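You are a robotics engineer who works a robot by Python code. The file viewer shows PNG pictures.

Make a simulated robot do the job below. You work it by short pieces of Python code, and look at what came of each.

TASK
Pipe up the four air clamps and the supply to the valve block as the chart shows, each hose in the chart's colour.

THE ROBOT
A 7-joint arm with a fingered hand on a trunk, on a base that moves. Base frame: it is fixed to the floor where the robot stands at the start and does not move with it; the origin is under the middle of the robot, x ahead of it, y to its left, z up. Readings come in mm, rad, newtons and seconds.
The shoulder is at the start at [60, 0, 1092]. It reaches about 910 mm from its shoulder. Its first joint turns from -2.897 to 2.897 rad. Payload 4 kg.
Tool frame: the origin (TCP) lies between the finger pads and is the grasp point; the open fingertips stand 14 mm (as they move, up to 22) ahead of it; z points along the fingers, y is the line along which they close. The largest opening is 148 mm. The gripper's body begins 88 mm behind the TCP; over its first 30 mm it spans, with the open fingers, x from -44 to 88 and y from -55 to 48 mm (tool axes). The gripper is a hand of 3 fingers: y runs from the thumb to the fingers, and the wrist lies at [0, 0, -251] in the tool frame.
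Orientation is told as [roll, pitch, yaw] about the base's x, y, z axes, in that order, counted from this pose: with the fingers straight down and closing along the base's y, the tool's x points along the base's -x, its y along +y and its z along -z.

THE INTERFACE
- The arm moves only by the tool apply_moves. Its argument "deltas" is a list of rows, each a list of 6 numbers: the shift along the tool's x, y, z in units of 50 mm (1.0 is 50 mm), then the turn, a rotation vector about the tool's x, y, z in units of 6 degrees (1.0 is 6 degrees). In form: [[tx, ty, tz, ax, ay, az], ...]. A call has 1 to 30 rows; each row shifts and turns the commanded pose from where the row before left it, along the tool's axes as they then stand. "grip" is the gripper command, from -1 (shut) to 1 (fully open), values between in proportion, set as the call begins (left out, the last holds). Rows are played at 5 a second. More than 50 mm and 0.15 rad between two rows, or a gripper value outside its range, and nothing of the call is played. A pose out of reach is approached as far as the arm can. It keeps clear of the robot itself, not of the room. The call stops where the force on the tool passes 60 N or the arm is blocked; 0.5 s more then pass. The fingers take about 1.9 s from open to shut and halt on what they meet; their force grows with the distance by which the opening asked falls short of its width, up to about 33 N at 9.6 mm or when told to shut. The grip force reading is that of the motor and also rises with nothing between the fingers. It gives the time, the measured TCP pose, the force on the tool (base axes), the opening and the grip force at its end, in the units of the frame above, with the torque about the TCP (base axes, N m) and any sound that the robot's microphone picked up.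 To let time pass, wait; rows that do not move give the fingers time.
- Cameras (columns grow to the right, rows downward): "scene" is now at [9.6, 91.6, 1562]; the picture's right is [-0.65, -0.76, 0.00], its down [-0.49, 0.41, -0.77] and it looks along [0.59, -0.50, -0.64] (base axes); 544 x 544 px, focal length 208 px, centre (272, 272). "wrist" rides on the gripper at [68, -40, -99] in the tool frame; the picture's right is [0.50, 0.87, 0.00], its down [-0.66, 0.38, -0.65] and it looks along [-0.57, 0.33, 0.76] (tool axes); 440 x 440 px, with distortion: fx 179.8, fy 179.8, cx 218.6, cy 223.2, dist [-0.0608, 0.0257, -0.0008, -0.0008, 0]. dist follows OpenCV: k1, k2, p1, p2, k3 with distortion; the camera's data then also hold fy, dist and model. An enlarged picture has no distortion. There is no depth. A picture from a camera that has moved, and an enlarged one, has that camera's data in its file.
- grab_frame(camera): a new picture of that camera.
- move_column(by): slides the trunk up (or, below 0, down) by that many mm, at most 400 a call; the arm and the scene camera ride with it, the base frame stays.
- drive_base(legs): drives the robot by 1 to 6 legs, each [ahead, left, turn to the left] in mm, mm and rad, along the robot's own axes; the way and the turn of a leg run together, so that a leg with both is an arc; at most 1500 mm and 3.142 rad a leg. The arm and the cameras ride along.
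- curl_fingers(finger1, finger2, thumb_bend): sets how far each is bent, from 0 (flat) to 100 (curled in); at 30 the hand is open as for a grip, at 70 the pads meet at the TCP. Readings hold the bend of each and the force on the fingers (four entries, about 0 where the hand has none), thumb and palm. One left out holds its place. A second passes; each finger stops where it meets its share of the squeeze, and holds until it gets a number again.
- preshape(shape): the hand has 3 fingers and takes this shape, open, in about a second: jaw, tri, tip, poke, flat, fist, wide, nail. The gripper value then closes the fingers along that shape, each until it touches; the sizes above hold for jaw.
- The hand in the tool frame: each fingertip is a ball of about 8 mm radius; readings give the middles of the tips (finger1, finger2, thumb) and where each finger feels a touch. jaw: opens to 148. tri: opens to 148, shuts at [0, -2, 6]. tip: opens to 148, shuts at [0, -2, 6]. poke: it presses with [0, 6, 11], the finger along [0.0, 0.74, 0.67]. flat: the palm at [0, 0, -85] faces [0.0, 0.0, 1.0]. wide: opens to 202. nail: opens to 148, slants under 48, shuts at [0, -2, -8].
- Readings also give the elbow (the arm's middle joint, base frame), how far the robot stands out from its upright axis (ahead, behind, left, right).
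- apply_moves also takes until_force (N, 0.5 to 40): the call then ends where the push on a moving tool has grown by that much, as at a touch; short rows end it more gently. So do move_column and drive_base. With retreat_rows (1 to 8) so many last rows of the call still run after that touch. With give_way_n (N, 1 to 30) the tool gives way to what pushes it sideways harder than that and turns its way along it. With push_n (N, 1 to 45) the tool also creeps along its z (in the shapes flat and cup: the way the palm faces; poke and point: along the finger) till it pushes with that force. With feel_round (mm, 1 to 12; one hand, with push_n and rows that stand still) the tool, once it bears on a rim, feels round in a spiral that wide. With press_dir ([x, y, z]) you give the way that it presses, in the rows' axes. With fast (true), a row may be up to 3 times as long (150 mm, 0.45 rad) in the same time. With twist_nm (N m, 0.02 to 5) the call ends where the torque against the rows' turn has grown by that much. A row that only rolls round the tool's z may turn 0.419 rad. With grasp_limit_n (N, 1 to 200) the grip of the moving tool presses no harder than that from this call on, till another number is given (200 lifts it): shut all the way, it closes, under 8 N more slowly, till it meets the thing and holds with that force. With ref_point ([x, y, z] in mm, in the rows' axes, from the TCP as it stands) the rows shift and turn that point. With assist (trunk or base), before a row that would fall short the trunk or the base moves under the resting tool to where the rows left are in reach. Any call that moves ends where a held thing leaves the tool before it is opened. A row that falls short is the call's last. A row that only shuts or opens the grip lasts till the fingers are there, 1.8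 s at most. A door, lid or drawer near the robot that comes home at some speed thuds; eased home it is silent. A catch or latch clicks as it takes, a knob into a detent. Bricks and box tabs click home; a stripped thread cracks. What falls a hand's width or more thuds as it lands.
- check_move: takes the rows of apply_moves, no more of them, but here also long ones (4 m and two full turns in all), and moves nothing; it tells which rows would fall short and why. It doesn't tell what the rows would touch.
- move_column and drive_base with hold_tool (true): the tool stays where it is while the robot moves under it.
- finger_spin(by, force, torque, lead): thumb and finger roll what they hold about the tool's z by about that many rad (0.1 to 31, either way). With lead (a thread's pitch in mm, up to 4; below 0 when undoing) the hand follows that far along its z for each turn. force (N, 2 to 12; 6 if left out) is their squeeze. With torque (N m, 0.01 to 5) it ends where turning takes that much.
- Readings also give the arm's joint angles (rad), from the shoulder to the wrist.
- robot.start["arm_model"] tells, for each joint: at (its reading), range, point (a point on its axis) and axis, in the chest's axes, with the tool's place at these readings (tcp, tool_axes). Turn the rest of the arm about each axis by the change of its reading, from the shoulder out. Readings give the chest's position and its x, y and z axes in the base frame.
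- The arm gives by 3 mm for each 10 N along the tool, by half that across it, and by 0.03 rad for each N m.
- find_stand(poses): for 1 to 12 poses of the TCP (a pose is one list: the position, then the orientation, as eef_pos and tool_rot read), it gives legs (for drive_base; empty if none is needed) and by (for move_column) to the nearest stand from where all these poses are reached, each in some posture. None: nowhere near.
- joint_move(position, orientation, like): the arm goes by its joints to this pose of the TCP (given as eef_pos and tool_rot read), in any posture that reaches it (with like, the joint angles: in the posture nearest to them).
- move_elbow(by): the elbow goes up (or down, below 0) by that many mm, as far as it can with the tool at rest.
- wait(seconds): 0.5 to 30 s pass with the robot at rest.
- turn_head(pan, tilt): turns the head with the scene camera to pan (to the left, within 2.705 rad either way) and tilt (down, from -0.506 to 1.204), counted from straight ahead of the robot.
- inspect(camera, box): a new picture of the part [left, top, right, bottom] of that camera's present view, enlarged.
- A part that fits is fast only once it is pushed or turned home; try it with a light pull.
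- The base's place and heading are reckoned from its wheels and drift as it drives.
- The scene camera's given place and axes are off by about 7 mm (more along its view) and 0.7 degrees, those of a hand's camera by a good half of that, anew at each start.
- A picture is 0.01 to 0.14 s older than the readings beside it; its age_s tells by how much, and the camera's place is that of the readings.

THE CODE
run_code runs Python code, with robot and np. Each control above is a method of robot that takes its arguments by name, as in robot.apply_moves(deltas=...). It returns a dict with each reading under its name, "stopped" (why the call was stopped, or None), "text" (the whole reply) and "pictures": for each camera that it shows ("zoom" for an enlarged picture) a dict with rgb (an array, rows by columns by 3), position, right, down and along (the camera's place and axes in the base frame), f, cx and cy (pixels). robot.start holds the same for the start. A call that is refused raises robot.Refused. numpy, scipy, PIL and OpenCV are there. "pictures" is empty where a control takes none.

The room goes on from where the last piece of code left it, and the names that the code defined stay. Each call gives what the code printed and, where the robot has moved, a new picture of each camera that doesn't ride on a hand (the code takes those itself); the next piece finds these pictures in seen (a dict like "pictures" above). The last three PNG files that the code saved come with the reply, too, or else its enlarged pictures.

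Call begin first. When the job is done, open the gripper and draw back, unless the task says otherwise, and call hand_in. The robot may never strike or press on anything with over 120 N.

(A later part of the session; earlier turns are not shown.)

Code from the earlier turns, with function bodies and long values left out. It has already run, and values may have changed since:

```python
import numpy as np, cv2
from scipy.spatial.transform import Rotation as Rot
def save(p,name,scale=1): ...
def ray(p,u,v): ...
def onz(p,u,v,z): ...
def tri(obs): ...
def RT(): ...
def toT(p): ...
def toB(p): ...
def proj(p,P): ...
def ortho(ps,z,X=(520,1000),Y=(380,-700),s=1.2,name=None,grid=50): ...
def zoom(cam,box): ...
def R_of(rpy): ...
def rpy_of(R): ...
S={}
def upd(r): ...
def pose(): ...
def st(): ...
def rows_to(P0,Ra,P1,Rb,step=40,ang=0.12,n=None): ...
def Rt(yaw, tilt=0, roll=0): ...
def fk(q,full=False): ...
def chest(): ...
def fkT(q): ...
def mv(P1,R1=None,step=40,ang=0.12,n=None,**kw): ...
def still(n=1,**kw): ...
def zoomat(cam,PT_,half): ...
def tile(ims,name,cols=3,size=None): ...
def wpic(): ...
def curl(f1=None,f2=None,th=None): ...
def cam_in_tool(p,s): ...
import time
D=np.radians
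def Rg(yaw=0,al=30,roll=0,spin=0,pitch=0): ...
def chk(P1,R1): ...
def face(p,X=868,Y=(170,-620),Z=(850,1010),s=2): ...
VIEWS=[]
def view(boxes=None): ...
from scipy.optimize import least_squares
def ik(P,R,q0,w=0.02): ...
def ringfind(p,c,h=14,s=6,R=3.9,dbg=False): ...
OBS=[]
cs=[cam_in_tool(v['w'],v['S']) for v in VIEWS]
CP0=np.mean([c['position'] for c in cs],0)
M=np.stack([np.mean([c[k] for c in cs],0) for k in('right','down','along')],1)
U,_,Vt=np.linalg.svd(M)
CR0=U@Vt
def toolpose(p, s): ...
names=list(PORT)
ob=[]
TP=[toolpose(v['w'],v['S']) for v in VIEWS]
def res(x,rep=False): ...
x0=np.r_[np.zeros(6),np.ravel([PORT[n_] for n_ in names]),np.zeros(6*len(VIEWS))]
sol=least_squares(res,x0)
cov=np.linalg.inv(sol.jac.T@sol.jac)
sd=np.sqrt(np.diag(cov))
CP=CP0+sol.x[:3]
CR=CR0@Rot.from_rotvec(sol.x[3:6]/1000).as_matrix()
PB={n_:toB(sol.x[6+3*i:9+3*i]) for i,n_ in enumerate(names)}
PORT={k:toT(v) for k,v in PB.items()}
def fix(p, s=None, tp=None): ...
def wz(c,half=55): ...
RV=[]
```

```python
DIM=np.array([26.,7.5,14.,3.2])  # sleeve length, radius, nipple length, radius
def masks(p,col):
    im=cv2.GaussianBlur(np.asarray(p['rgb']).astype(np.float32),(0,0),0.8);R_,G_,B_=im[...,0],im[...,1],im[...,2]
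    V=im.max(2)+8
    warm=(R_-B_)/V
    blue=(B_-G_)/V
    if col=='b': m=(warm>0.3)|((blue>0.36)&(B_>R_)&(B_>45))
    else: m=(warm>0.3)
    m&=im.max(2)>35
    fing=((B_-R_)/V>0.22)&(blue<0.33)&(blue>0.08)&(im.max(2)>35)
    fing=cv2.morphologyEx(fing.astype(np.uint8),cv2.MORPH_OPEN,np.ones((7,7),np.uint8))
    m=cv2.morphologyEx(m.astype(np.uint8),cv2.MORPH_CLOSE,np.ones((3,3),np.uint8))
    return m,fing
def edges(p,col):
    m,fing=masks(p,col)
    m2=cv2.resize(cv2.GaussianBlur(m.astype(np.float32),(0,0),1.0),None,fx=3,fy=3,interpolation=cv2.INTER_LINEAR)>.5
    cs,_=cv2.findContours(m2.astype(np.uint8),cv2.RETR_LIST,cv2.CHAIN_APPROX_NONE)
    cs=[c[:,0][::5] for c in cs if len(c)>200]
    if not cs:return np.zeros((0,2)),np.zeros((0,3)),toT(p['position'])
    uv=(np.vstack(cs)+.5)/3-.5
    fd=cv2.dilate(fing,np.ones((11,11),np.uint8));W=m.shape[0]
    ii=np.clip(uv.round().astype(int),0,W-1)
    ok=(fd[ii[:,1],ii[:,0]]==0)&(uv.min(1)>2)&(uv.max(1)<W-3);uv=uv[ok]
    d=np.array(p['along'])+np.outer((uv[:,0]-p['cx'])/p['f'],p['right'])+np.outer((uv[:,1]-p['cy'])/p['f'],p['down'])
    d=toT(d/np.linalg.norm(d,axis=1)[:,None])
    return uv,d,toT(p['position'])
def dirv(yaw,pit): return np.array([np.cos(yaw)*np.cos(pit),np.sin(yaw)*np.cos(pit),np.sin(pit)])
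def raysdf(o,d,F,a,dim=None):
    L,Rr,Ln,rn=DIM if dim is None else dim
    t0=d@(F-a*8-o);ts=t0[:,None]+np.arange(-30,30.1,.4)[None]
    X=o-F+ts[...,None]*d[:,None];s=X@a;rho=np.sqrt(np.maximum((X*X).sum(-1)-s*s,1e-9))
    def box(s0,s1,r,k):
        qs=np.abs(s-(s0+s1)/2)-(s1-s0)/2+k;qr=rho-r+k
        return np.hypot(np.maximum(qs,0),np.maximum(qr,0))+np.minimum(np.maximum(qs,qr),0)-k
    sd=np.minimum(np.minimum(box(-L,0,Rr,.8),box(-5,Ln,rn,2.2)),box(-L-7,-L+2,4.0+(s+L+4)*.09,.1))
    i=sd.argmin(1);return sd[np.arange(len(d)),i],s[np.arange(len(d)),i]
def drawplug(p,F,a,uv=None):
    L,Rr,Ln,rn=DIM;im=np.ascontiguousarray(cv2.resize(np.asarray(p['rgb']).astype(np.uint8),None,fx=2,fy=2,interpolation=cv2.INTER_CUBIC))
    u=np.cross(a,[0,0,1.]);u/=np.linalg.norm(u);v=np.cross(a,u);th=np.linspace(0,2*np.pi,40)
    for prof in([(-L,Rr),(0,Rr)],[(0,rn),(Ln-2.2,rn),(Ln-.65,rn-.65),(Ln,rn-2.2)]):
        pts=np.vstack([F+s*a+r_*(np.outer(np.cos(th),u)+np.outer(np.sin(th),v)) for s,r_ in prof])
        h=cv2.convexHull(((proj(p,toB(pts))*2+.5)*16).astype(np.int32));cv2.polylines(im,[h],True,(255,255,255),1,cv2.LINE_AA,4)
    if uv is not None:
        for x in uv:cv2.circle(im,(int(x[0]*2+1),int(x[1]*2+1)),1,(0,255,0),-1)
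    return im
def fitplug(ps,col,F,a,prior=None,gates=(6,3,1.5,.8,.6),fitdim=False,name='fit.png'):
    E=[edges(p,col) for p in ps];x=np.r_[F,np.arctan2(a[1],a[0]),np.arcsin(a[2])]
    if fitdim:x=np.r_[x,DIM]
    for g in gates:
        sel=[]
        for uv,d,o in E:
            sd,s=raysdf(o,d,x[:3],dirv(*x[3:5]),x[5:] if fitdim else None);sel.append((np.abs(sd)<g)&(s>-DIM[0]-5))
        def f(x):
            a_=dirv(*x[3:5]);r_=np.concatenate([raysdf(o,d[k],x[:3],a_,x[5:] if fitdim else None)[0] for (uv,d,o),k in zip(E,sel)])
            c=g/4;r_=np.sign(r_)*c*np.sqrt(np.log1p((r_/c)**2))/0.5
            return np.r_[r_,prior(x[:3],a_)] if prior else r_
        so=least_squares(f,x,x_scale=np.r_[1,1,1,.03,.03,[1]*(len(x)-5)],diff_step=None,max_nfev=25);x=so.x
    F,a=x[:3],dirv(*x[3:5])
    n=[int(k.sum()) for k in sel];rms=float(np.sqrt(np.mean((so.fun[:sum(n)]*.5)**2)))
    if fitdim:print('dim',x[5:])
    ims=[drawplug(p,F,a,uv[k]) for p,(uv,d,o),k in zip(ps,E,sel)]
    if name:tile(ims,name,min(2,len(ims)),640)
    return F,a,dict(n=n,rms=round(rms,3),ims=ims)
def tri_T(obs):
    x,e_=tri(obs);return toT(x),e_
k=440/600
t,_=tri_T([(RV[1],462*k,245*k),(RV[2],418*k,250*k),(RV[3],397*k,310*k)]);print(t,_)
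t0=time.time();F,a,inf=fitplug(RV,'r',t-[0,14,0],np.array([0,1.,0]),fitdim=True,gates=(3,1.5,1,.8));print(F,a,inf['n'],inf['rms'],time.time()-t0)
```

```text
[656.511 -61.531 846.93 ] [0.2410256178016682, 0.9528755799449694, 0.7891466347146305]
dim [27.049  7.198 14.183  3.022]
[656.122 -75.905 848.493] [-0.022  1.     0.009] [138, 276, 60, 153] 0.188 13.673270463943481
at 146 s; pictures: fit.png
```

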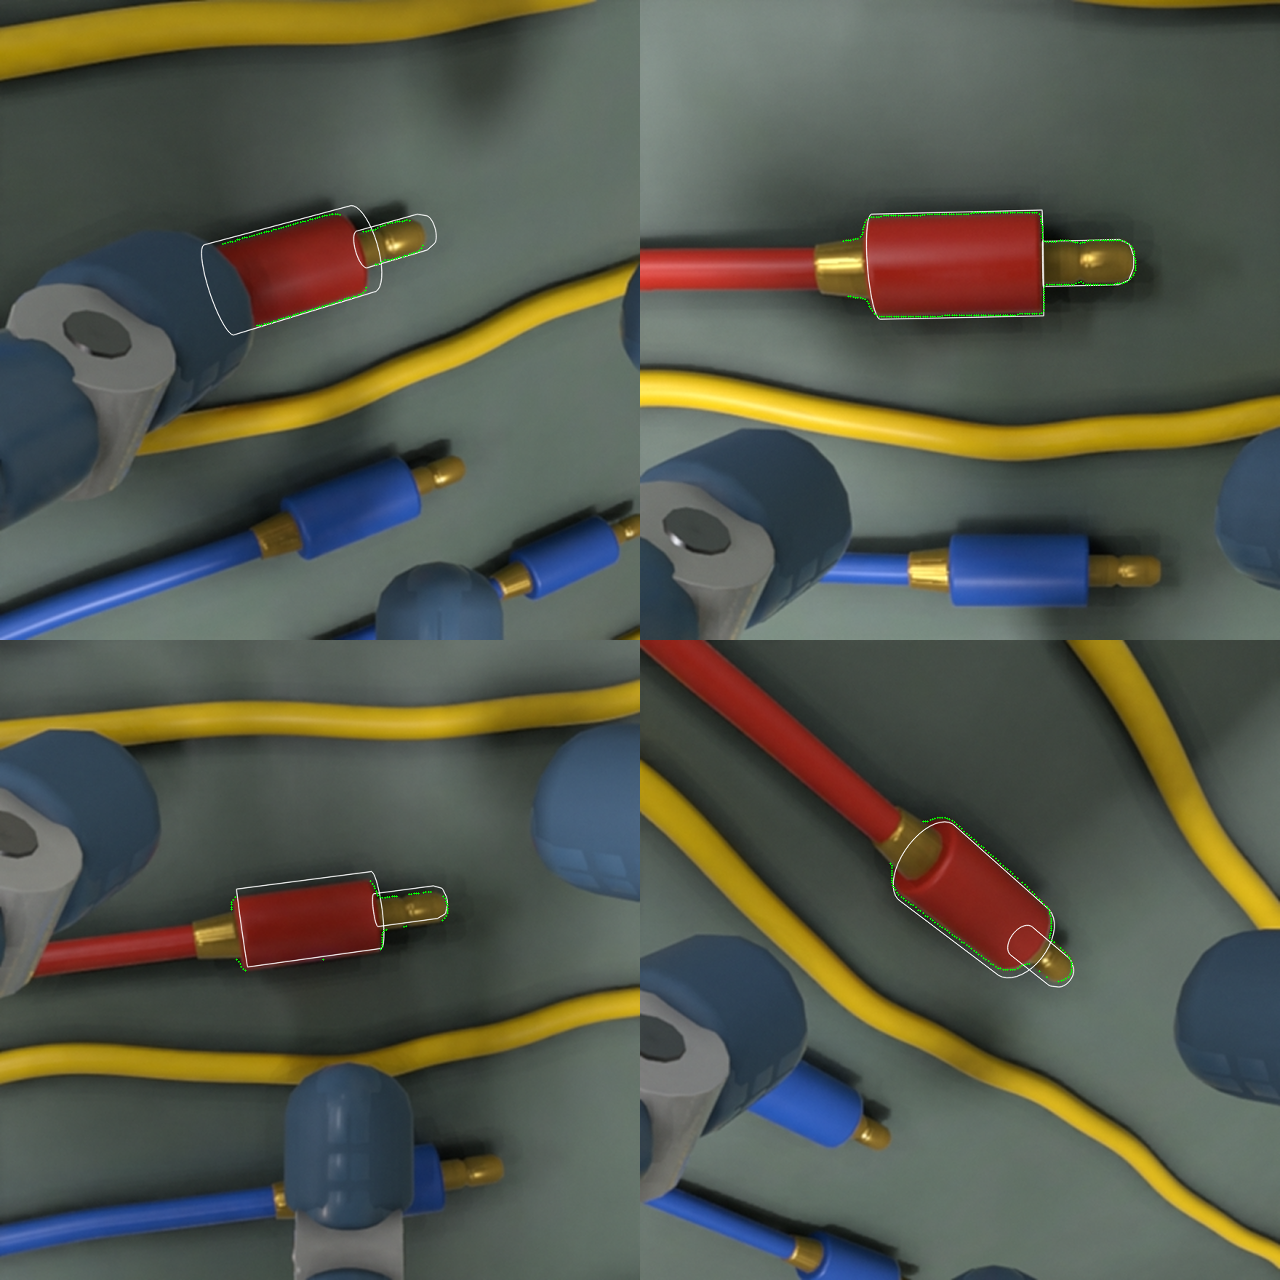

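```python
mv([700,-200,960],Rg(45,30));curl(66,58,66)
CL=[[857,-190,886],[857,-280,886],[857,-370,886]]
n0=len(VIEWS)
for P_,R_ in [([790,-280,915],Rg(0,30,28)),([790,-310,925],Rg(0,30,45)),([780,-280,925],Rg(0,30,-25)),([790,-280,925],Rg(0,50,10)),([770,-280,915],Rg(0,0,0,30)),([770,-280,915],Rg(0,-10,20,80)),([780,-280,935],Rg(0,35,-30,90)),([780,-280,935],Rg(0,35,30,90))]:
    mv(P_,R_);v=view(CL);print(S['joint angles'],toT(S['force']))
mv([740,-200,980],Rg(0,30,0,30))
OBS=[]
for vi,v in enumerate(VIEWS):
    for nm,c in PORT.items():
        best=None
        for z in v['z']:
            f=ringfind(z,c,h=12)
            if f and (best is None or f[1]>best[1]):best=(f[0],f[1],z)
        if best and best[1]>0.7: OBS.append((vi,nm,best[0],best[1]))
ob=[]
for vi,nm,X,sc in OBS:
    w=VIEWS[vi]['w'];d=toB(X)-w['position'];d=np.array([d@w['right'],d@w['down'],d@w['along']]);ob.append((vi,names.index(nm),d/np.linalg.norm(d)))
print(np.bincount([o[0] for o in ob]))
TP=[toolpose(v['w'],v['S']) for v in VIEWS]
x0=np.r_[np.zeros(6),np.ravel([PORT[n_] for n_ in names]),np.zeros(6*len(VIEWS))]
sol=least_squares(res,x0);res(sol.x,True)
cov=np.linalg.inv(sol.jac.T@sol.jac);sd=np.sqrt(np.diag(cov))
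print(sol.x[:6],sd[:6])
for i,n_ in enumerate(names):print(n_,sol.x[6+3*i:9+3*i].round(1),sd[6+3*i:9+3*i].round(1))
print(sol.x[60:].reshape(-1,6)[:,:3].round(1).tolist())
```

```text
[0.775, 0.464, 0.531, 1.847, 0.661, 0.593, -0.182] [0.082 0.577 0.1  ]
[0.951, 0.627, 0.592, 1.728, 0.801, 0.834, -0.286] [0.053 0.131 0.6  ]
[-0.387, 0.318, -0.332, 1.967, -0.778, 0.476, 1.136] [ 0.025 -0.315  1.   ]
[0.922, 0.354, 0.794, 2.19, -0.478, -0.155, 0.829] [ 0.135  0.708 -0.5  ]
[0.695, 0.771, 1.004, 1.407, -0.651, 1.316, 0.342] [-0.528 -0.549  0.   ]
[0.775, 1.086, 1.257, 1.115, -0.621, 1.616, -0.654] [ 0.262 -0.106 -0.6  ]
[0.756, 0.499, 1.087, 2.044, -1.553, 0.929, 0.049] [ 0.082  0.577 -0.3  ]
[1.382, 1.03, 1.536, 1.941, -0.909, 0.581, -0.489] [0.237 0.209 0.5  ]
[4 6 9 9 4 3 1 2 2 2 4 4 2 4 7 7 4 7 6 5 4 4]
rms 0.13438638538284106 dv [0.238 0.404 0.362 0.267 0.2   0.227]
[ 0.144  0.775  4.376  2.79  -6.738  5.446] [0.266 0.217 0.356 1.138 1.047 0.787]
SUP [858.4 107.3 878.1] [0.7 0.3 0.6]
AO [858.4  12.4 878.2] [0.6 0.3 0.5]
AS [858.5  12.4 923.1] [0.6 0.3 0.4]
BO [859.  -72.6 877.7] [0.6 0.3 0.5]
BS [859.  -72.6 922.8] [0.6 0.3 0.4]
CO [ 858.5 -483.   877.6] [0.6 0.2 0.5]
CS [ 858.5 -482.9  922.7] [0.6 0.2 0.4]
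DO [ 858.2 -568.1  877.6] [0.7 0.4 0.6]
DS [ 858.3 -568.2  922.7] [0.7 0.4 0.5]
AIR [ 858.4 -157.8  882.9] [0.3 0.2 0.3]
1S [ 858.5 -187.8  882.9] [0.3 0.2 0.3]
1O [ 858.3 -217.8  883. ] [0.3 0.2 0.3]
2S [ 858.3 -247.8  883. ] [0.3 0.2 0.3]
2O [ 858.2 -277.8  882.9] [0.3 0.2 0.3]
3S [ 858.1 -307.7  882.9] [0.3 0.2 0.3]
3O [ 858.1 -337.8  882.9] [0.3 0.2 0.3]
4S [ 858.  -367.8  882.9] [0.3 0.2 0.3]
4O [ 857.9 -397.7  882.9] [0.3 0.2 0.3]
[[-0.0, 0.1, 0.2], [-0.1, -0.4, -0.6], [0.3, -0.4, 0.4], [-0.1, 0.1, -0.2], [-0.1, 0.2, -0.0], [0.1, 0.2, -0.0], [-0.0, 0.0, -0.0], [0.2, -0.4, 0.4], [-0.1, 0.1, -0.2], [0.1, -0.9, 0.5], [-0.4, 0.0, -0.3], [0.4, 0.8, 0.0], [0.4, -0.2, 0.7], [-0.4, -0.0, -0.7], [-0.3, 0.4, -0.1], [0.2, -0.3, -0.4], [0.3, 0.1, -0.0], [-0.1, 1.0, 0.3], [-0.2, -0.3, 0.5], [-0.3, -0.2, -0.4], [0.2, 0.2, -0.2], [-0.0, -0.0, 0.2]]
at 172 s; pictures: scene, 369_zoom.png, 371_zoom.png, 373_zoom.png
```

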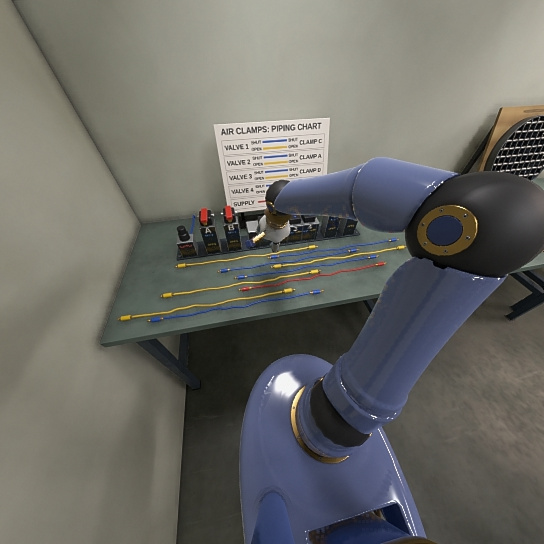

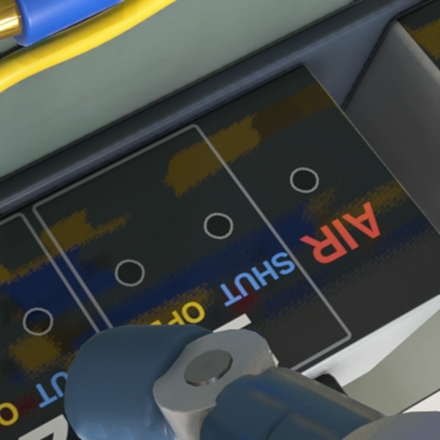

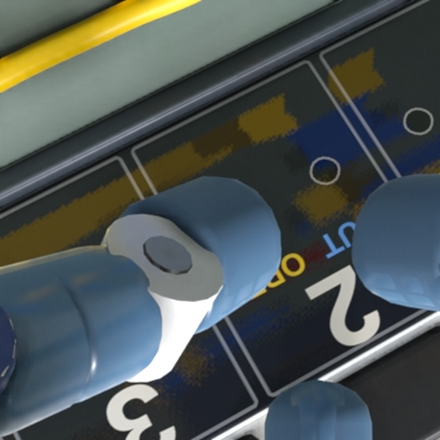

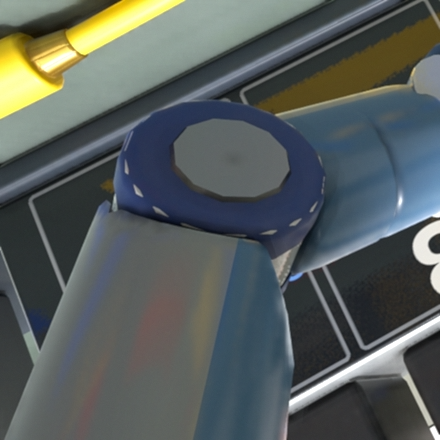

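```python
CP=CP0+sol.x[:3];CR=CR0@Rot.from_rotvec(sol.x[3:6]/1000).as_matrix()
PORT={n_:sol.x[6+3*i:9+3*i].copy() for i,n_ in enumerate(names)}
RV=[fix(p,tp=p['tp']) for p in RV]
DIM=np.array([27.5,7.3,14.,3.0])
def raysdf(o,d,F,a,dim=None):
    L,Rr,Ln,rn=DIM if dim is None else dim
    def ev(ts):
        X=o-F+ts[...,None]*d[:,None];s=X@a;rho=np.sqrt(np.maximum((X*X).sum(-1)-s*s,1e-9))
        def box(s0,s1,r,k):
            qs=np.abs(s-(s0+s1)/2)-(s1-s0)/2+k;qr=rho-r+k
            return np.hypot(np.maximum(qs,0),np.maximum(qr,0))+np.minimum(np.maximum(qs,qr),0)-k
        return np.minimum(np.minimum(box(-L,0,Rr,.8),box(-5,Ln,rn,2.2)),box(-L-7,-L+2,3.9+(s+L+4)*.11,.1)),s
    b=d@a;w_=o-F;t0=(b*(w_@a)-d@w_)/np.maximum(1-b*b,1e-3)
    I=np.arange(len(d));ts=t0[:,None]+np.arange(-10,10.1,1.)[None];sd,s=ev(ts)
    ts=ts[I,sd.argmin(1)][:,None]+np.arange(-1,1.01,.2)[None];sd,s=ev(ts)
    i=sd.argmin(1);return sd[I,i],s[I,i]
t0=time.time();F,a,inf=fitplug(RV,'r',np.array([657,-77,845.]),np.array([0,1.,0]),fitdim=True,gates=(3,1.5,1,.8));print(F,a,inf['n'],inf['rms'],time.time()-t0)
for p in RV:
    F1,a1,i1=fitplug([p],'r',F,a,prior=lambda F_,a_:np.r_[(F_[2]-F[2])/.1,a_[2]/.002],fitdim=True,gates=(2,1,.6),name=None);print(F1,a1,i1['rms'])
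```

```text
dim [26.724  7.062 14.06   2.904]
[655.945 -76.514 846.145] [-0.016  1.    -0.017] [169, 286, 222, 172] 0.17 4.3048095703125
dim [21.399  7.019 13.771  2.884]
[656.055 -77.154 846.145] [-0.019  1.    -0.   ] 0.067
dim [26.616  7.149 14.022  3.058]
[656.15  -76.472 846.146] [-0.022  1.     0.   ] 0.074
dim [26.861  7.191 13.98   3.098]
[655.608 -76.27  846.146] [-0.024  1.    -0.   ] 0.076
dim [26.421  7.183 13.901  2.885]
[655.755 -76.765 846.146] [-0.025  1.    -0.   ] 0.081
at 172 s; pictures: fit.png
```

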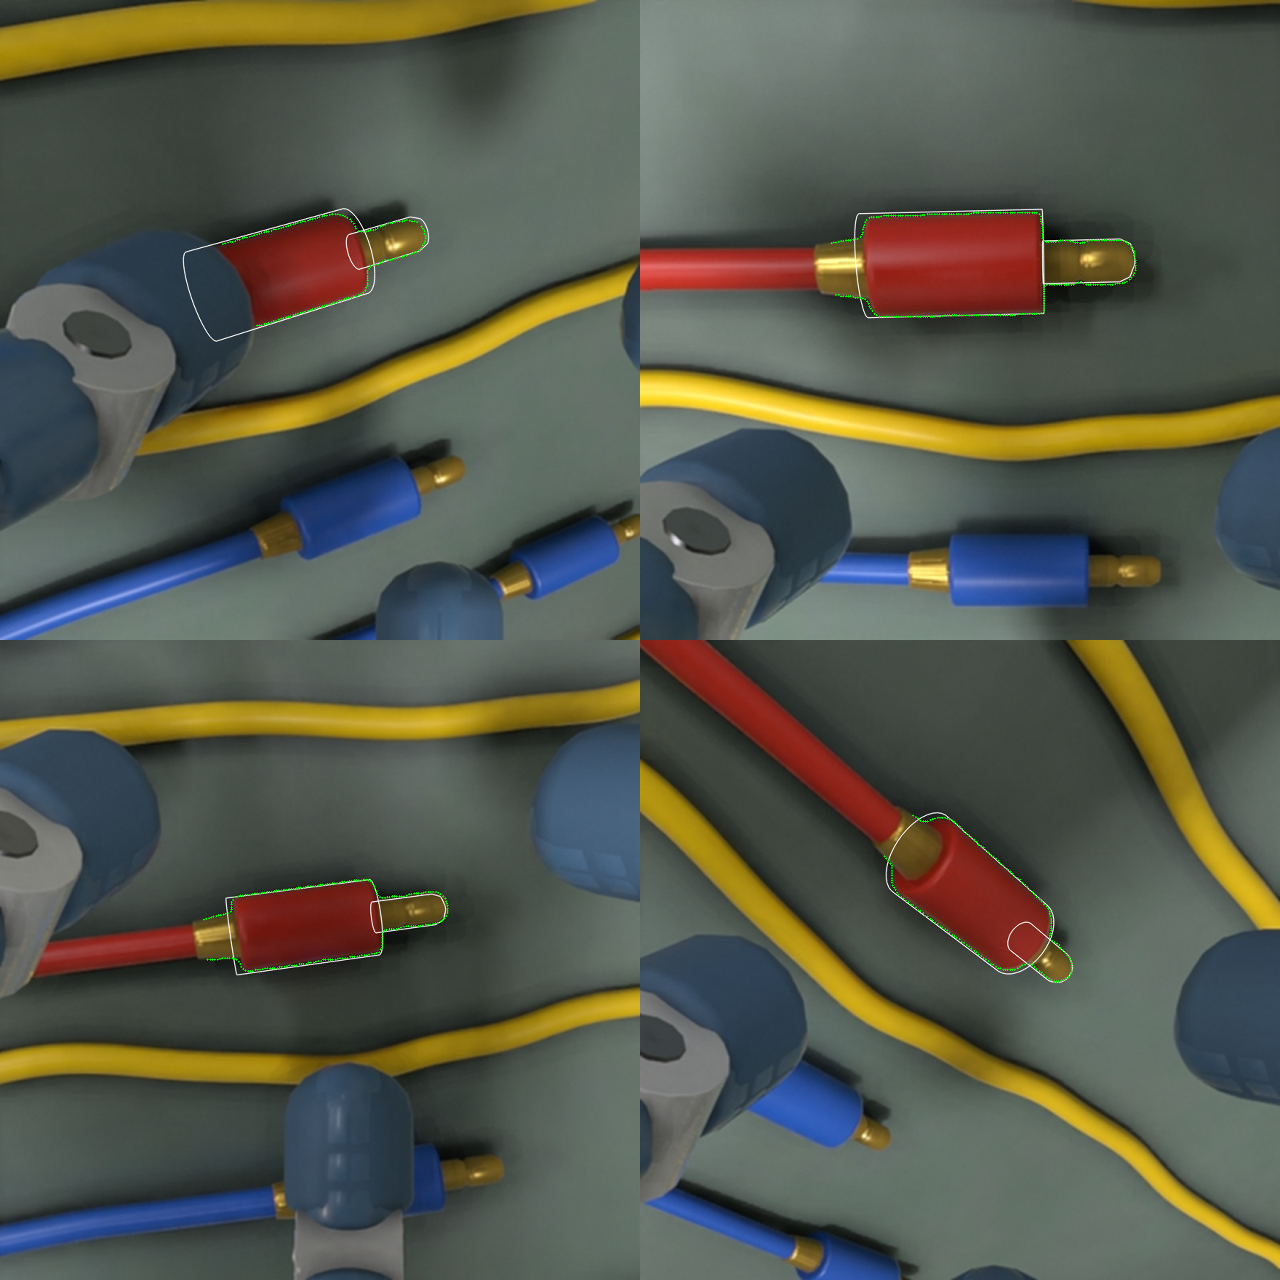

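```python
DIM=np.array([26.3,7.12,14.,3.03]);ZT=839.7;ZA=ZT+7
U1=np.array([.866,.5,0]);U2=np.array([-.866,.5,0]);U3=np.array([0,-1.,0]);EZ=np.array([0,0,1.])
def b_of(r_): return 70-(r_-8)/1.83
def design(al=32,rf=7.5,rb=8,dc=15,sf=-13,h=1.3):
    def tips(x):
        R=Rg(x[0],al,x[1]);return R,np.array([U1*rf,U2*x[2],U3*rb])@R.T+6*R[:,2]+[x[5],x[3],x[4]]
    def f(x):
        R,t=tips(x);return np.r_[np.hypot(t[:,1],t[:,2])-dc,t[1,2]-h,t[2,2]-h,t[0,0]-sf]
    x=least_squares(f,[0,5,25,10,8,-20]).x;R,t=tips(x)
    return dict(R=R,P=np.array([x[5],x[3],x[4]]),rf=rf,rb=rb,rl=x[2],tips=t,x=x)
G=design();print(G)
def Rz(y): return Rot.from_euler('z',y).as_matrix()
def grasp_pose(F,a,G=None,off=(0,0,0)):
    G=G or globals()['G']
    M=Rz(np.arctan2(a[1],a[0]))@Rot.from_euler('y',-np.arcsin(a[2])).as_matrix()
    return F+M@(G['P']+np.array(off)),M@G['R']
def tipsT():
    P,R=pose();return P+np.array(S['fingertips'])@R.T
F=np.array([655.9,-76.6,ZA]);a=dirv(D(91.2),0)
curl(b_of(G['rf']),b_of(G['rl']+4.5),b_of(G['rb']))
P_,R_=grasp_pose(F,a,off=(0,2,40));mv(P_,R_);mv(P_,R_);still(2);print(S['bend'],S['fingertips'],S['finger forces'])
P_,R_=grasp_pose(F,a,off=(0,2,14));mv(P_,R_);still(2);st();print(P_,tipsT())
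save(wz(F,55),'w.png',2)
```

```text
{'R': array([[ 0.518,  0.664,  0.539],
       [ 0.771, -0.636,  0.043],
       [ 0.371,  0.393, -0.841]]), 'P': array([-22.089,   9.599,   9.492]), 'rf': 7.5, 'rb': 8, 'rl': np.float64(25.170679587206717), 'tips': array([[-13.   ,  12.477,   8.326],
       [-21.792, -14.944,   1.3  ],
       [-24.171,  14.944,   1.3  ]]), 'x': array([ -6.75 ,   7.174,  25.171,   9.599,   9.492, -22.089])}
[69.0, 58.0, 70.0] [[8.5, 3.7, 6.5], [-26.3, 15.4, 5.7], [-0.2, -8.8, 6.3]] [0.1, 0.0, 0.1, 0.0, 0.0, 0.1]
t 178.0 P [645.7 -98.1 869.6] z [-0.057  0.537 -0.841] x [-0.784  0.498  0.371] F [ 0.6 -0.5 -0.2] w 0.4 gf 0.1 stop None
[644.766 -98.927 870.192] [[ 640.991  -87.862  868.738]
 [ 675.555  -97.639  861.102]
 [ 640.1   -100.81   860.766]]
at 178 s; pictures: scene, w.png
```

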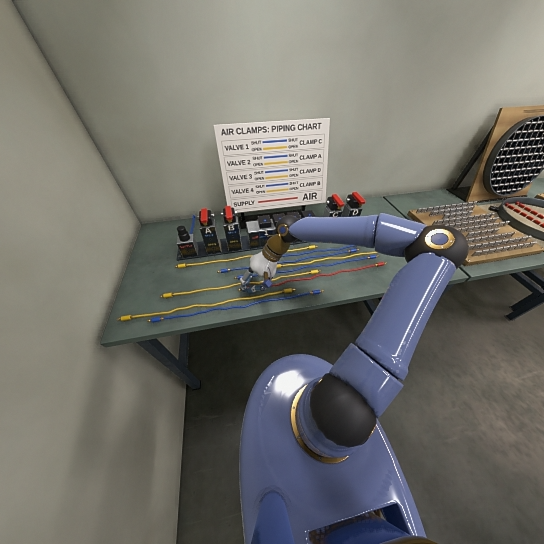

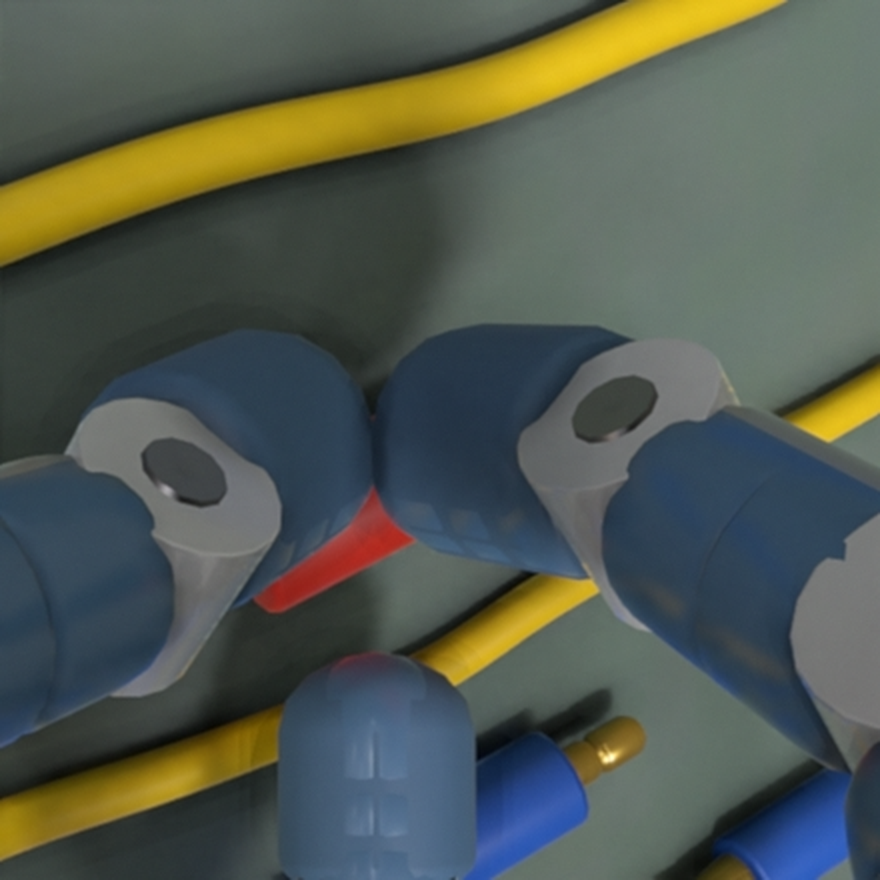

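```python
P_,R_=grasp_pose(F,a,off=(0,2,-3));r=mv(P_,R_,step=3,until_force=3);st();print(r['text']);print(tipsT())
```

```text
STOP stopped in row 5: the force on the tool changed by as much as was asked; the commanded pose now lies on the row's line, as far along as the tool got
t 179.6 P [ 645.1 -100.5  858.1] z [-0.052  0.536 -0.842] x [-0.782  0.503  0.368] F [0.5 0.1 1.3] w 0.0 gf 0.3 stop stopped in row 5: the force on the tool changed by as much as was asked; the commanded pose now lies on the row's line, as far along as the tool got
time: 179.6
eef_pos: [555.2, -343.6, 858.1]
tool_rot: [0.437, 0.377, -0.971]
force: [0.5, -0.1, 1.3]
moment: [0.0, -0.02, 0.03]
gripper_width: 0.0
grasp_force: 0.3
shape: fingers
bend: [69.0, 58.0, 70.0]
finger forces: [0.0, 0.9, 0.0, 0.1, 0.0, 0.1]
fingertips: [[7.7, 5.1, 6.1], [-26.9, 14.8, 5.5], [-0.5, -7.6, 5.9]]
touch: [-, [-29.2, 10.3, 15.0], -]
joint angles: [1.004, 1.047, 1.44, 2.009, -0.625, 0.887, -0.265]
elbow: [225.9, -592.1, 1157.2]
joints allow a turn about the tool's z of: [4.363, -3.142]
trunk travel left (down, up): [-428.0, 162.0]
robot x, y, heading: [84.8, -288.7, -0.402]
stands out: [527.0, 316.0, 324.0, 309.0]
chest position: [85.2, -286.0, 993.9]
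chest axes: [[0.9216, -0.3881, 0.0], [0.3881, 0.9216, 0.0], [0.0001, 0.0, 1.0]]
head pan, tilt: [-0.201, 0.852]
stopped in row 5: the force on the tool changed by as much as was asked; the commanded pose now lies on the row's line, as far along as the tool got
[[ 641.967  -89.929  857.803]
 [ 675.082 -101.074  849.388]
 [ 640.503 -102.768  849.955]]
at 180 s; pictures: scene
```

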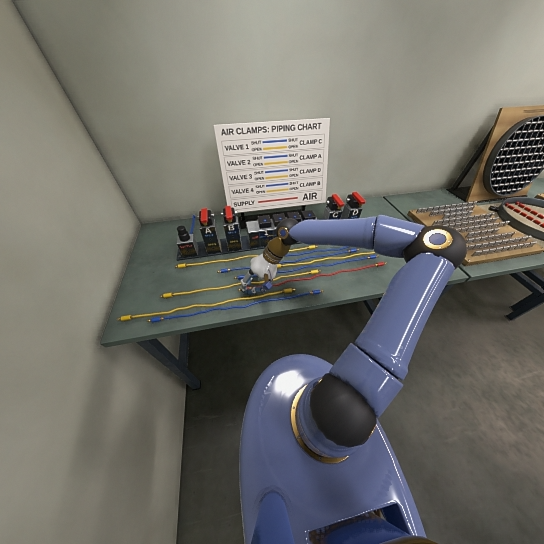

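```python
def hs(): print('bend',S['bend'],'ff',S['finger forces'],'gf',S['grasp_force'],'tips',S['fingertips'],'touch',S.get('touch'))
def upd(r):
    S.clear();S.update({k:v for k,v in r.items() if k!='pictures'}); return r
P,R=pose();mv(P+[0.5,0,0.8],R_)
curl(None,72,None);hs();still(2);hs();st()
save(wz(F,55),'w.png',2)
P,R=pose();mv(P+[0,0,40],R_,step=10);still(2);hs();st()
w2=wz(F+[0,0,40],55);save(w2,'w2.png',2)
z=zoomat('scene',F+[0,-10,40],25);save(z,'z.png',2)
```

```text
bend [70.0, 64.0, 70.0] ff [6.8, 8.3, 0.1, 0.0, 5.7, 0.0] gf 10.5 tips [[6.8, 5.2, 5.7], [-13.7, 9.4, 8.4], [-0.1, -7.3, 5.2]] touch [[4.2, 6.5, 13.6], [-11.0, 5.0, 9.9], [-3.1, -4.2, 8.8]]
bend [70.0, 67.0, 70.0] ff [5.2, 6.9, 0.1, 0.1, 5.9, 0.0] gf 8.8 tips [[8.1, 1.6, 6.0], [-9.6, 9.0, 7.3], [-0.2, -10.0, 7.3]] touch [[5.4, 5.0, 14.9], [-9.9, 4.5, 10.1], [-4.2, -6.7, 8.7]]
t 182.7 P [645.7 -99.2 861.3] z [-0.052  0.538 -0.841] x [-0.78   0.505  0.371] F [-0.9 -1.4  6.9] w 0.0 gf 8.8 stop None
STOP stopped in row 4: the held thing left the tool; the commanded pose is now the measured one
bend [69.0, 72.0, 70.0] ff [0.0, 0.1, 0.0, 0.0, 0.1, 0.0] gf 0.0 tips [[9.1, 3.5, 7.7], [-4.8, 1.9, 3.9], [-0.2, -10.0, 7.3]] touch None
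t 184.8 P [646.2 -99.9 885.3] z [-0.051  0.537 -0.842] x [-0.78   0.505  0.369] F [ 0.2 -0.6  0. ] w 1.5 gf 0.0 stop None
at 185 s; pictures: scene, w.png, w2.png, z.png
```

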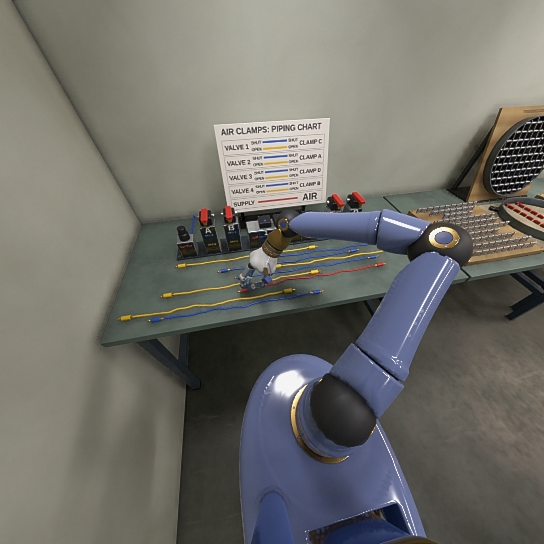

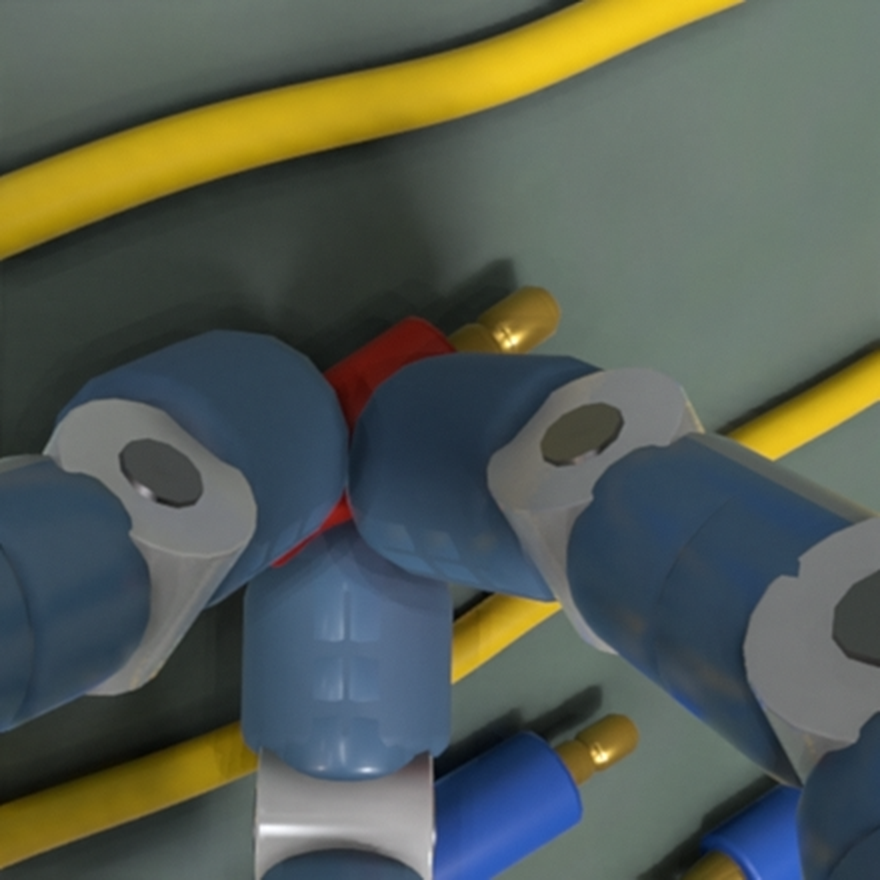

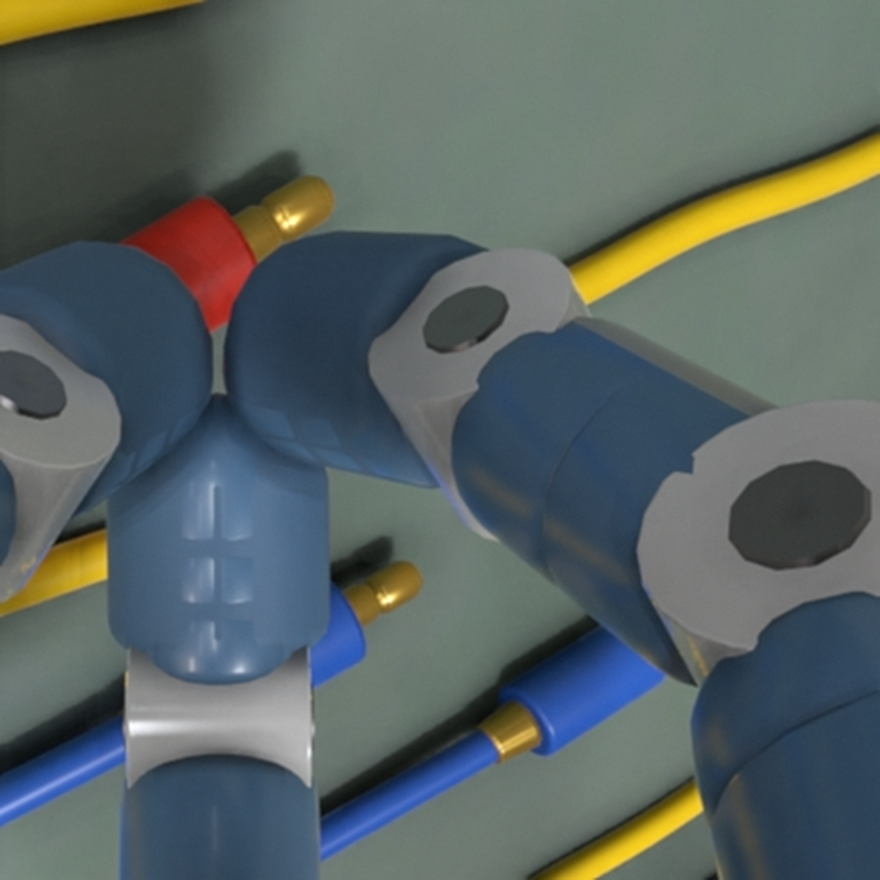

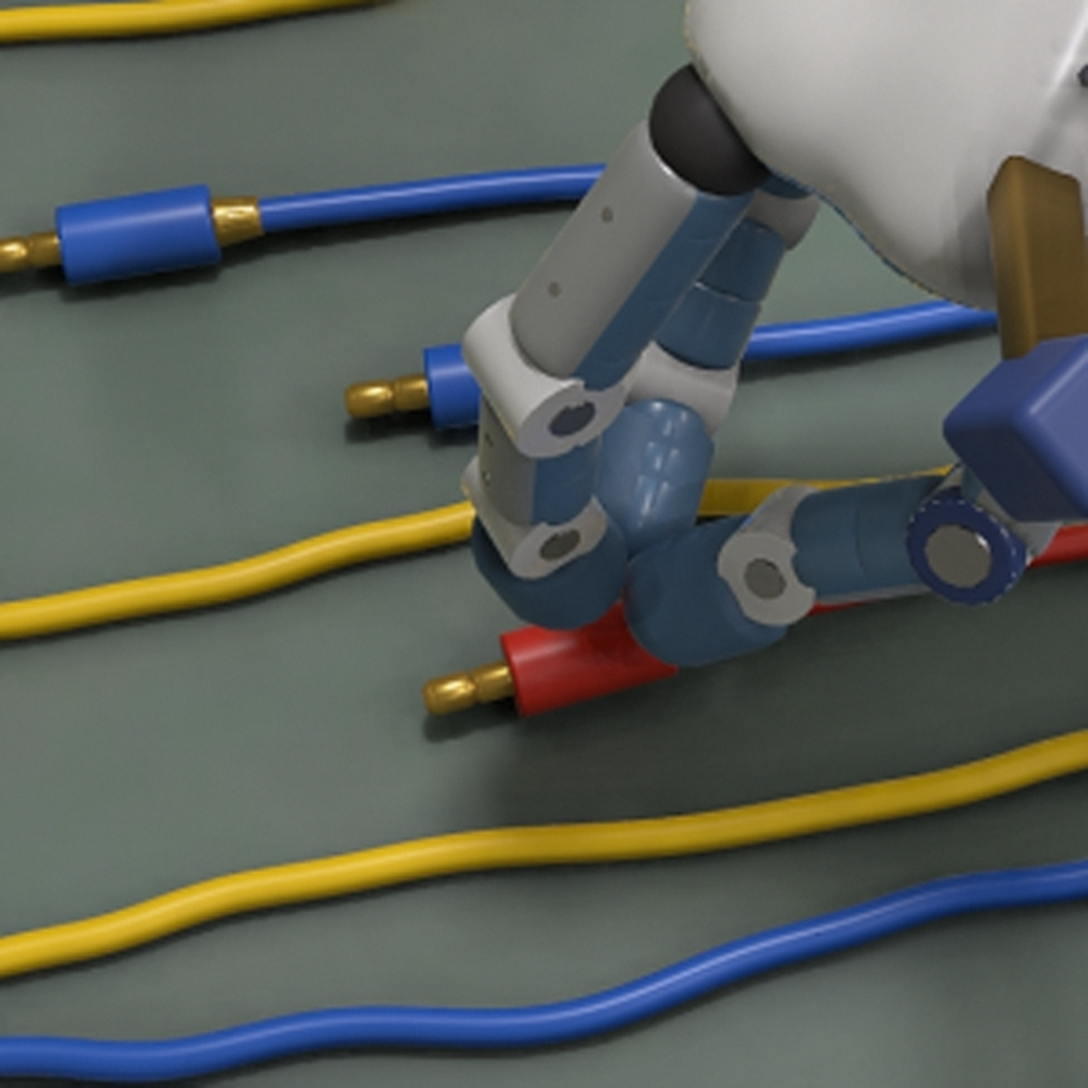

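```python
P,R=pose();mv(P+[0,0,30],R_)
curl(88,56,56)
RB=Rg(91,42,0,-30)
mv([660,-90,885],RB);still(2);hs();print(S['joint angles'])
def tprior(F_,a_): return np.r_[(F_[2]-ZA)/.2,a_[2]/.005]
z=wz(F+[0,-10,0],60)
F,a,inf=fitplug([z],'r',F,a,prior=tprior);print(F,a,inf['n'],inf['rms'])
save(wpic(),'w.png',2)
```

```text
bend [88.0, 57.0, 58.0] ff [0.1, 0.0, 0.0, 0.0, 0.1, 0.1] gf 0.1 tips [[-14.1, -8.3, -22.3], [-28.9, 15.9, 5.3], [0.5, -25.5, -1.1]] touch None
[1.045, 1.049, 1.435, 1.979, -0.428, 0.817, -0.091]
[651.908 -73.697 846.7  ] [ 0.256  0.967 -0.   ] [36] 0.17
at 188 s; pictures: scene, fit.png, w.png
```

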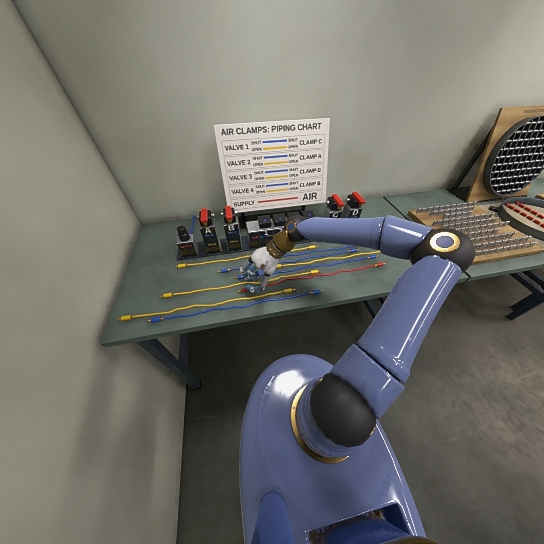

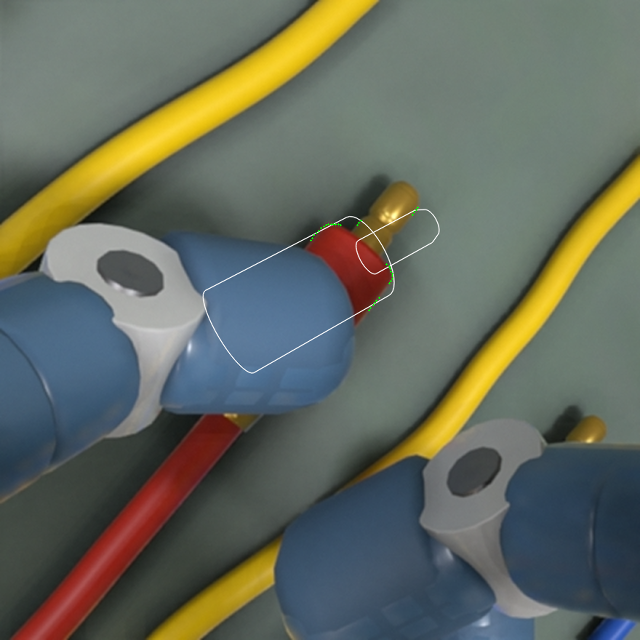

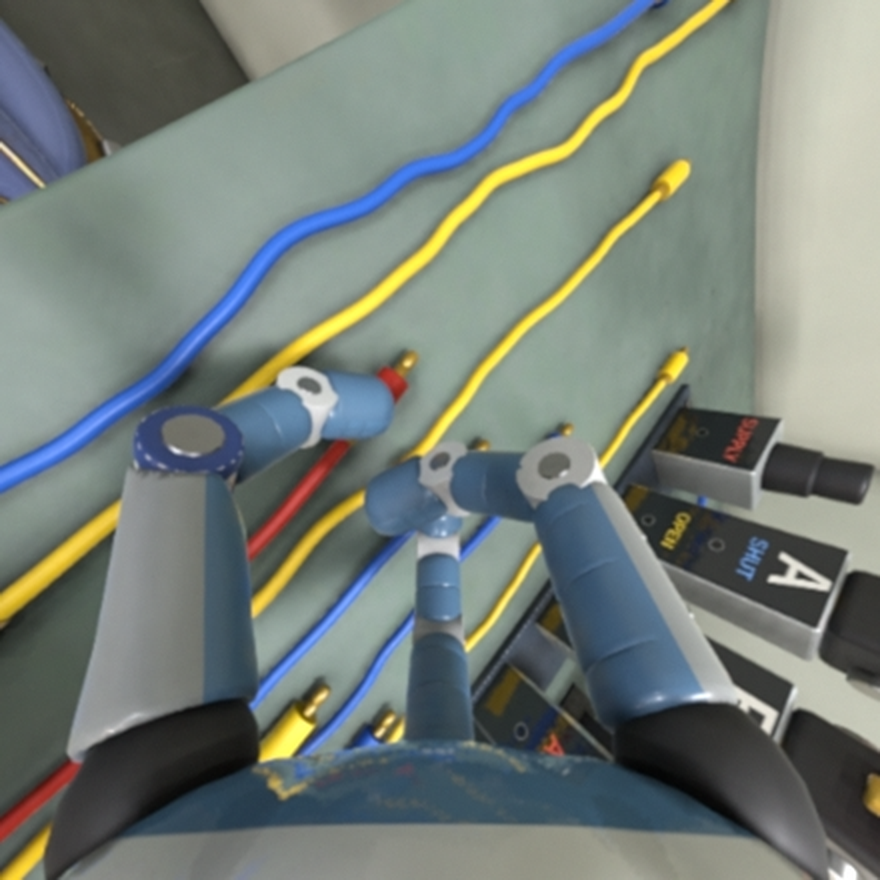

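```python
mv([660,-110,930],RB)
for pre in (None,0.0,-0.6):
    upd(robot.preshape(shape='jaw'))
    if pre is not None: still(1,grip=pre);still(2)
    print('pre',pre,S['bend'],S['fingertips'])
    for b in (50,56,60,64,68,72,80,90):
        curl(None,None,b);still(2);print(b,S['bend'],S['fingertips'])
        if pre==-0.6 and b==68:break
```

```text
pre None [32.0, 31.0, 32.0] [[67.9, 38.2, 6.9], [-69.8, 40.2, 6.2], [-0.1, -80.5, 6.3]]
50 [30.0, 30.0, 43.0] [[71.3, 40.9, 6.0], [-70.7, 41.2, 5.6], [0.5, -41.8, 4.5]]
56 [30.0, 30.0, 56.0] [[71.3, 40.9, 6.0], [-70.7, 41.2, 5.6], [-0.2, -34.1, 6.3]]
60 [30.0, 30.0, 61.0] [[71.3, 40.9, 6.0], [-70.7, 41.2, 5.6], [-0.6, -26.5, 6.2]]
64 [30.0, 30.0, 64.0] [[71.3, 40.9, 6.0], [-70.7, 41.2, 5.6], [0.1, -19.1, 6.0]]
68 [30.0, 30.0, 69.0] [[71.3, 40.9, 6.0], [-70.7, 41.2, 5.6], [0.4, -11.7, 5.6]]
72 [30.0, 30.0, 72.0] [[71.3, 40.9, 6.0], [-70.7, 41.2, 5.6], [-0.3, -4.5, 3.3]]
80 [30.0, 30.0, 80.0] [[71.3, 40.9, 6.0], [-70.7, 41.2, 5.6], [0.0, 9.0, -6.3]]
90 [30.0, 30.0, 94.0] [[71.3, 40.9, 6.0], [-70.7, 41.2, 5.6], [0.8, 22.2, -25.6]]
pre 0.0 [51.0, 50.0, 50.0] [[37.6, 22.5, 6.1], [-38.9, 23.2, 6.1], [-0.2, -45.2, 6.0]]
50 [51.0, 50.0, 50.0] [[37.6, 22.5, 6.1], [-38.9, 23.2, 6.1], [-0.2, -45.2, 6.0]]
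56 [51.0, 50.0, 56.0] [[37.6, 22.5, 6.1], [-38.9, 23.2, 6.1], [0.2, -33.5, 5.5]]
60 [51.0, 50.0, 60.0] [[37.6, 22.5, 6.1], [-38.9, 23.2, 6.1], [0.3, -26.0, 6.4]]
64 [51.0, 50.0, 64.0] [[37.6, 22.5, 6.1], [-38.9, 23.2, 6.1], [-0.1, -19.0, 5.8]]
68 [51.0, 50.0, 68.0] [[37.6, 22.5, 6.1], [-38.9, 23.2, 6.1], [0.3, -11.5, 6.8]]
72 [51.0, 50.0, 72.0] [[37.6, 22.5, 6.1], [-38.9, 23.2, 6.1], [-0.2, -4.6, 3.8]]
80 [51.0, 50.0, 83.0] [[37.6, 22.5, 6.1], [-38.9, 23.2, 6.1], [0.0, 12.1, -13.7]]
90 [51.0, 50.0, 95.0] [[37.6, 22.5, 6.1], [-38.9, 23.2, 6.1], [-0.1, 22.1, -24.2]]
pre -0.6 [62.0, 62.0, 62.0] [[18.5, 10.3, 6.4], [-19.7, 10.8, 6.5], [-0.1, -23.3, 5.5]]
50 [62.0, 62.0, 51.0] [[18.5, 10.3, 6.4], [-19.7, 10.8, 6.5], [0.6, -44.0, 6.4]]
56 [62.0, 62.0, 57.0] [[18.5, 10.3, 6.4], [-19.7, 10.8, 6.5], [-0.5, -33.7, 7.2]]
60 [62.0, 62.0, 60.0] [[18.5, 10.3, 6.4], [-19.7, 10.8, 6.5], [-0.6, -26.2, 6.1]]
64 [62.0, 62.0, 63.0] [[18.5, 10.3, 6.4], [-19.7, 10.8, 6.5], [-0.2, -19.8, 5.7]]
68 [62.0, 62.0, 68.0] [[18.5, 10.3, 6.4], [-19.7, 10.8, 6.5], [0.5, -12.0, 6.6]]
at 229 s; pictures: scene
```

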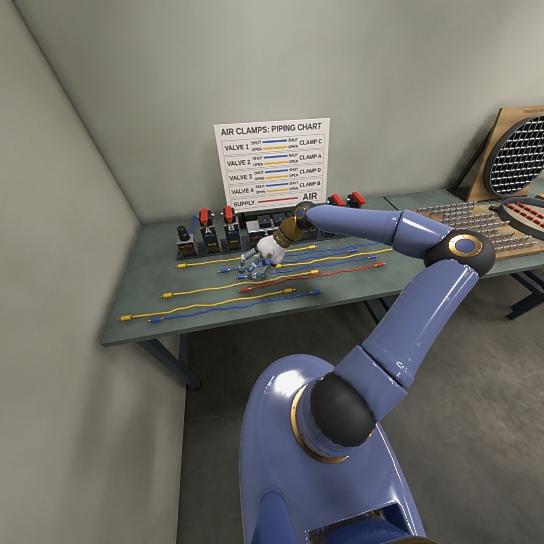

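```python
upd(robot.preshape(shape='jaw'));still(1,grip=-0.45);still(2);curl(88,None,None);still(2);hs()
mv([675,-105,890],RB);still(2)
F=np.array([652,-76,ZA]);a=dirv(D(95),0)
z=wz(F+[0,-10,0],60)
F,a,inf=fitplug([z],'r',F,a,prior=tprior);print(F,a,inf['n'],inf['rms'])
```

```text
bend [88.0, 59.0, 36.0] ff [0.1, 0.0, 0.0, 0.0, 0.0, 0.0] gf 0.0 tips [[-14.0, -7.3, -23.4], [-23.6, 14.0, 6.2], [0.0, -27.8, 5.5]] touch None
[649.589 -75.184 846.67 ] [-0.136  0.991 -0.001] [166] 0.092
at 236 s; pictures: scene, fit.png
```

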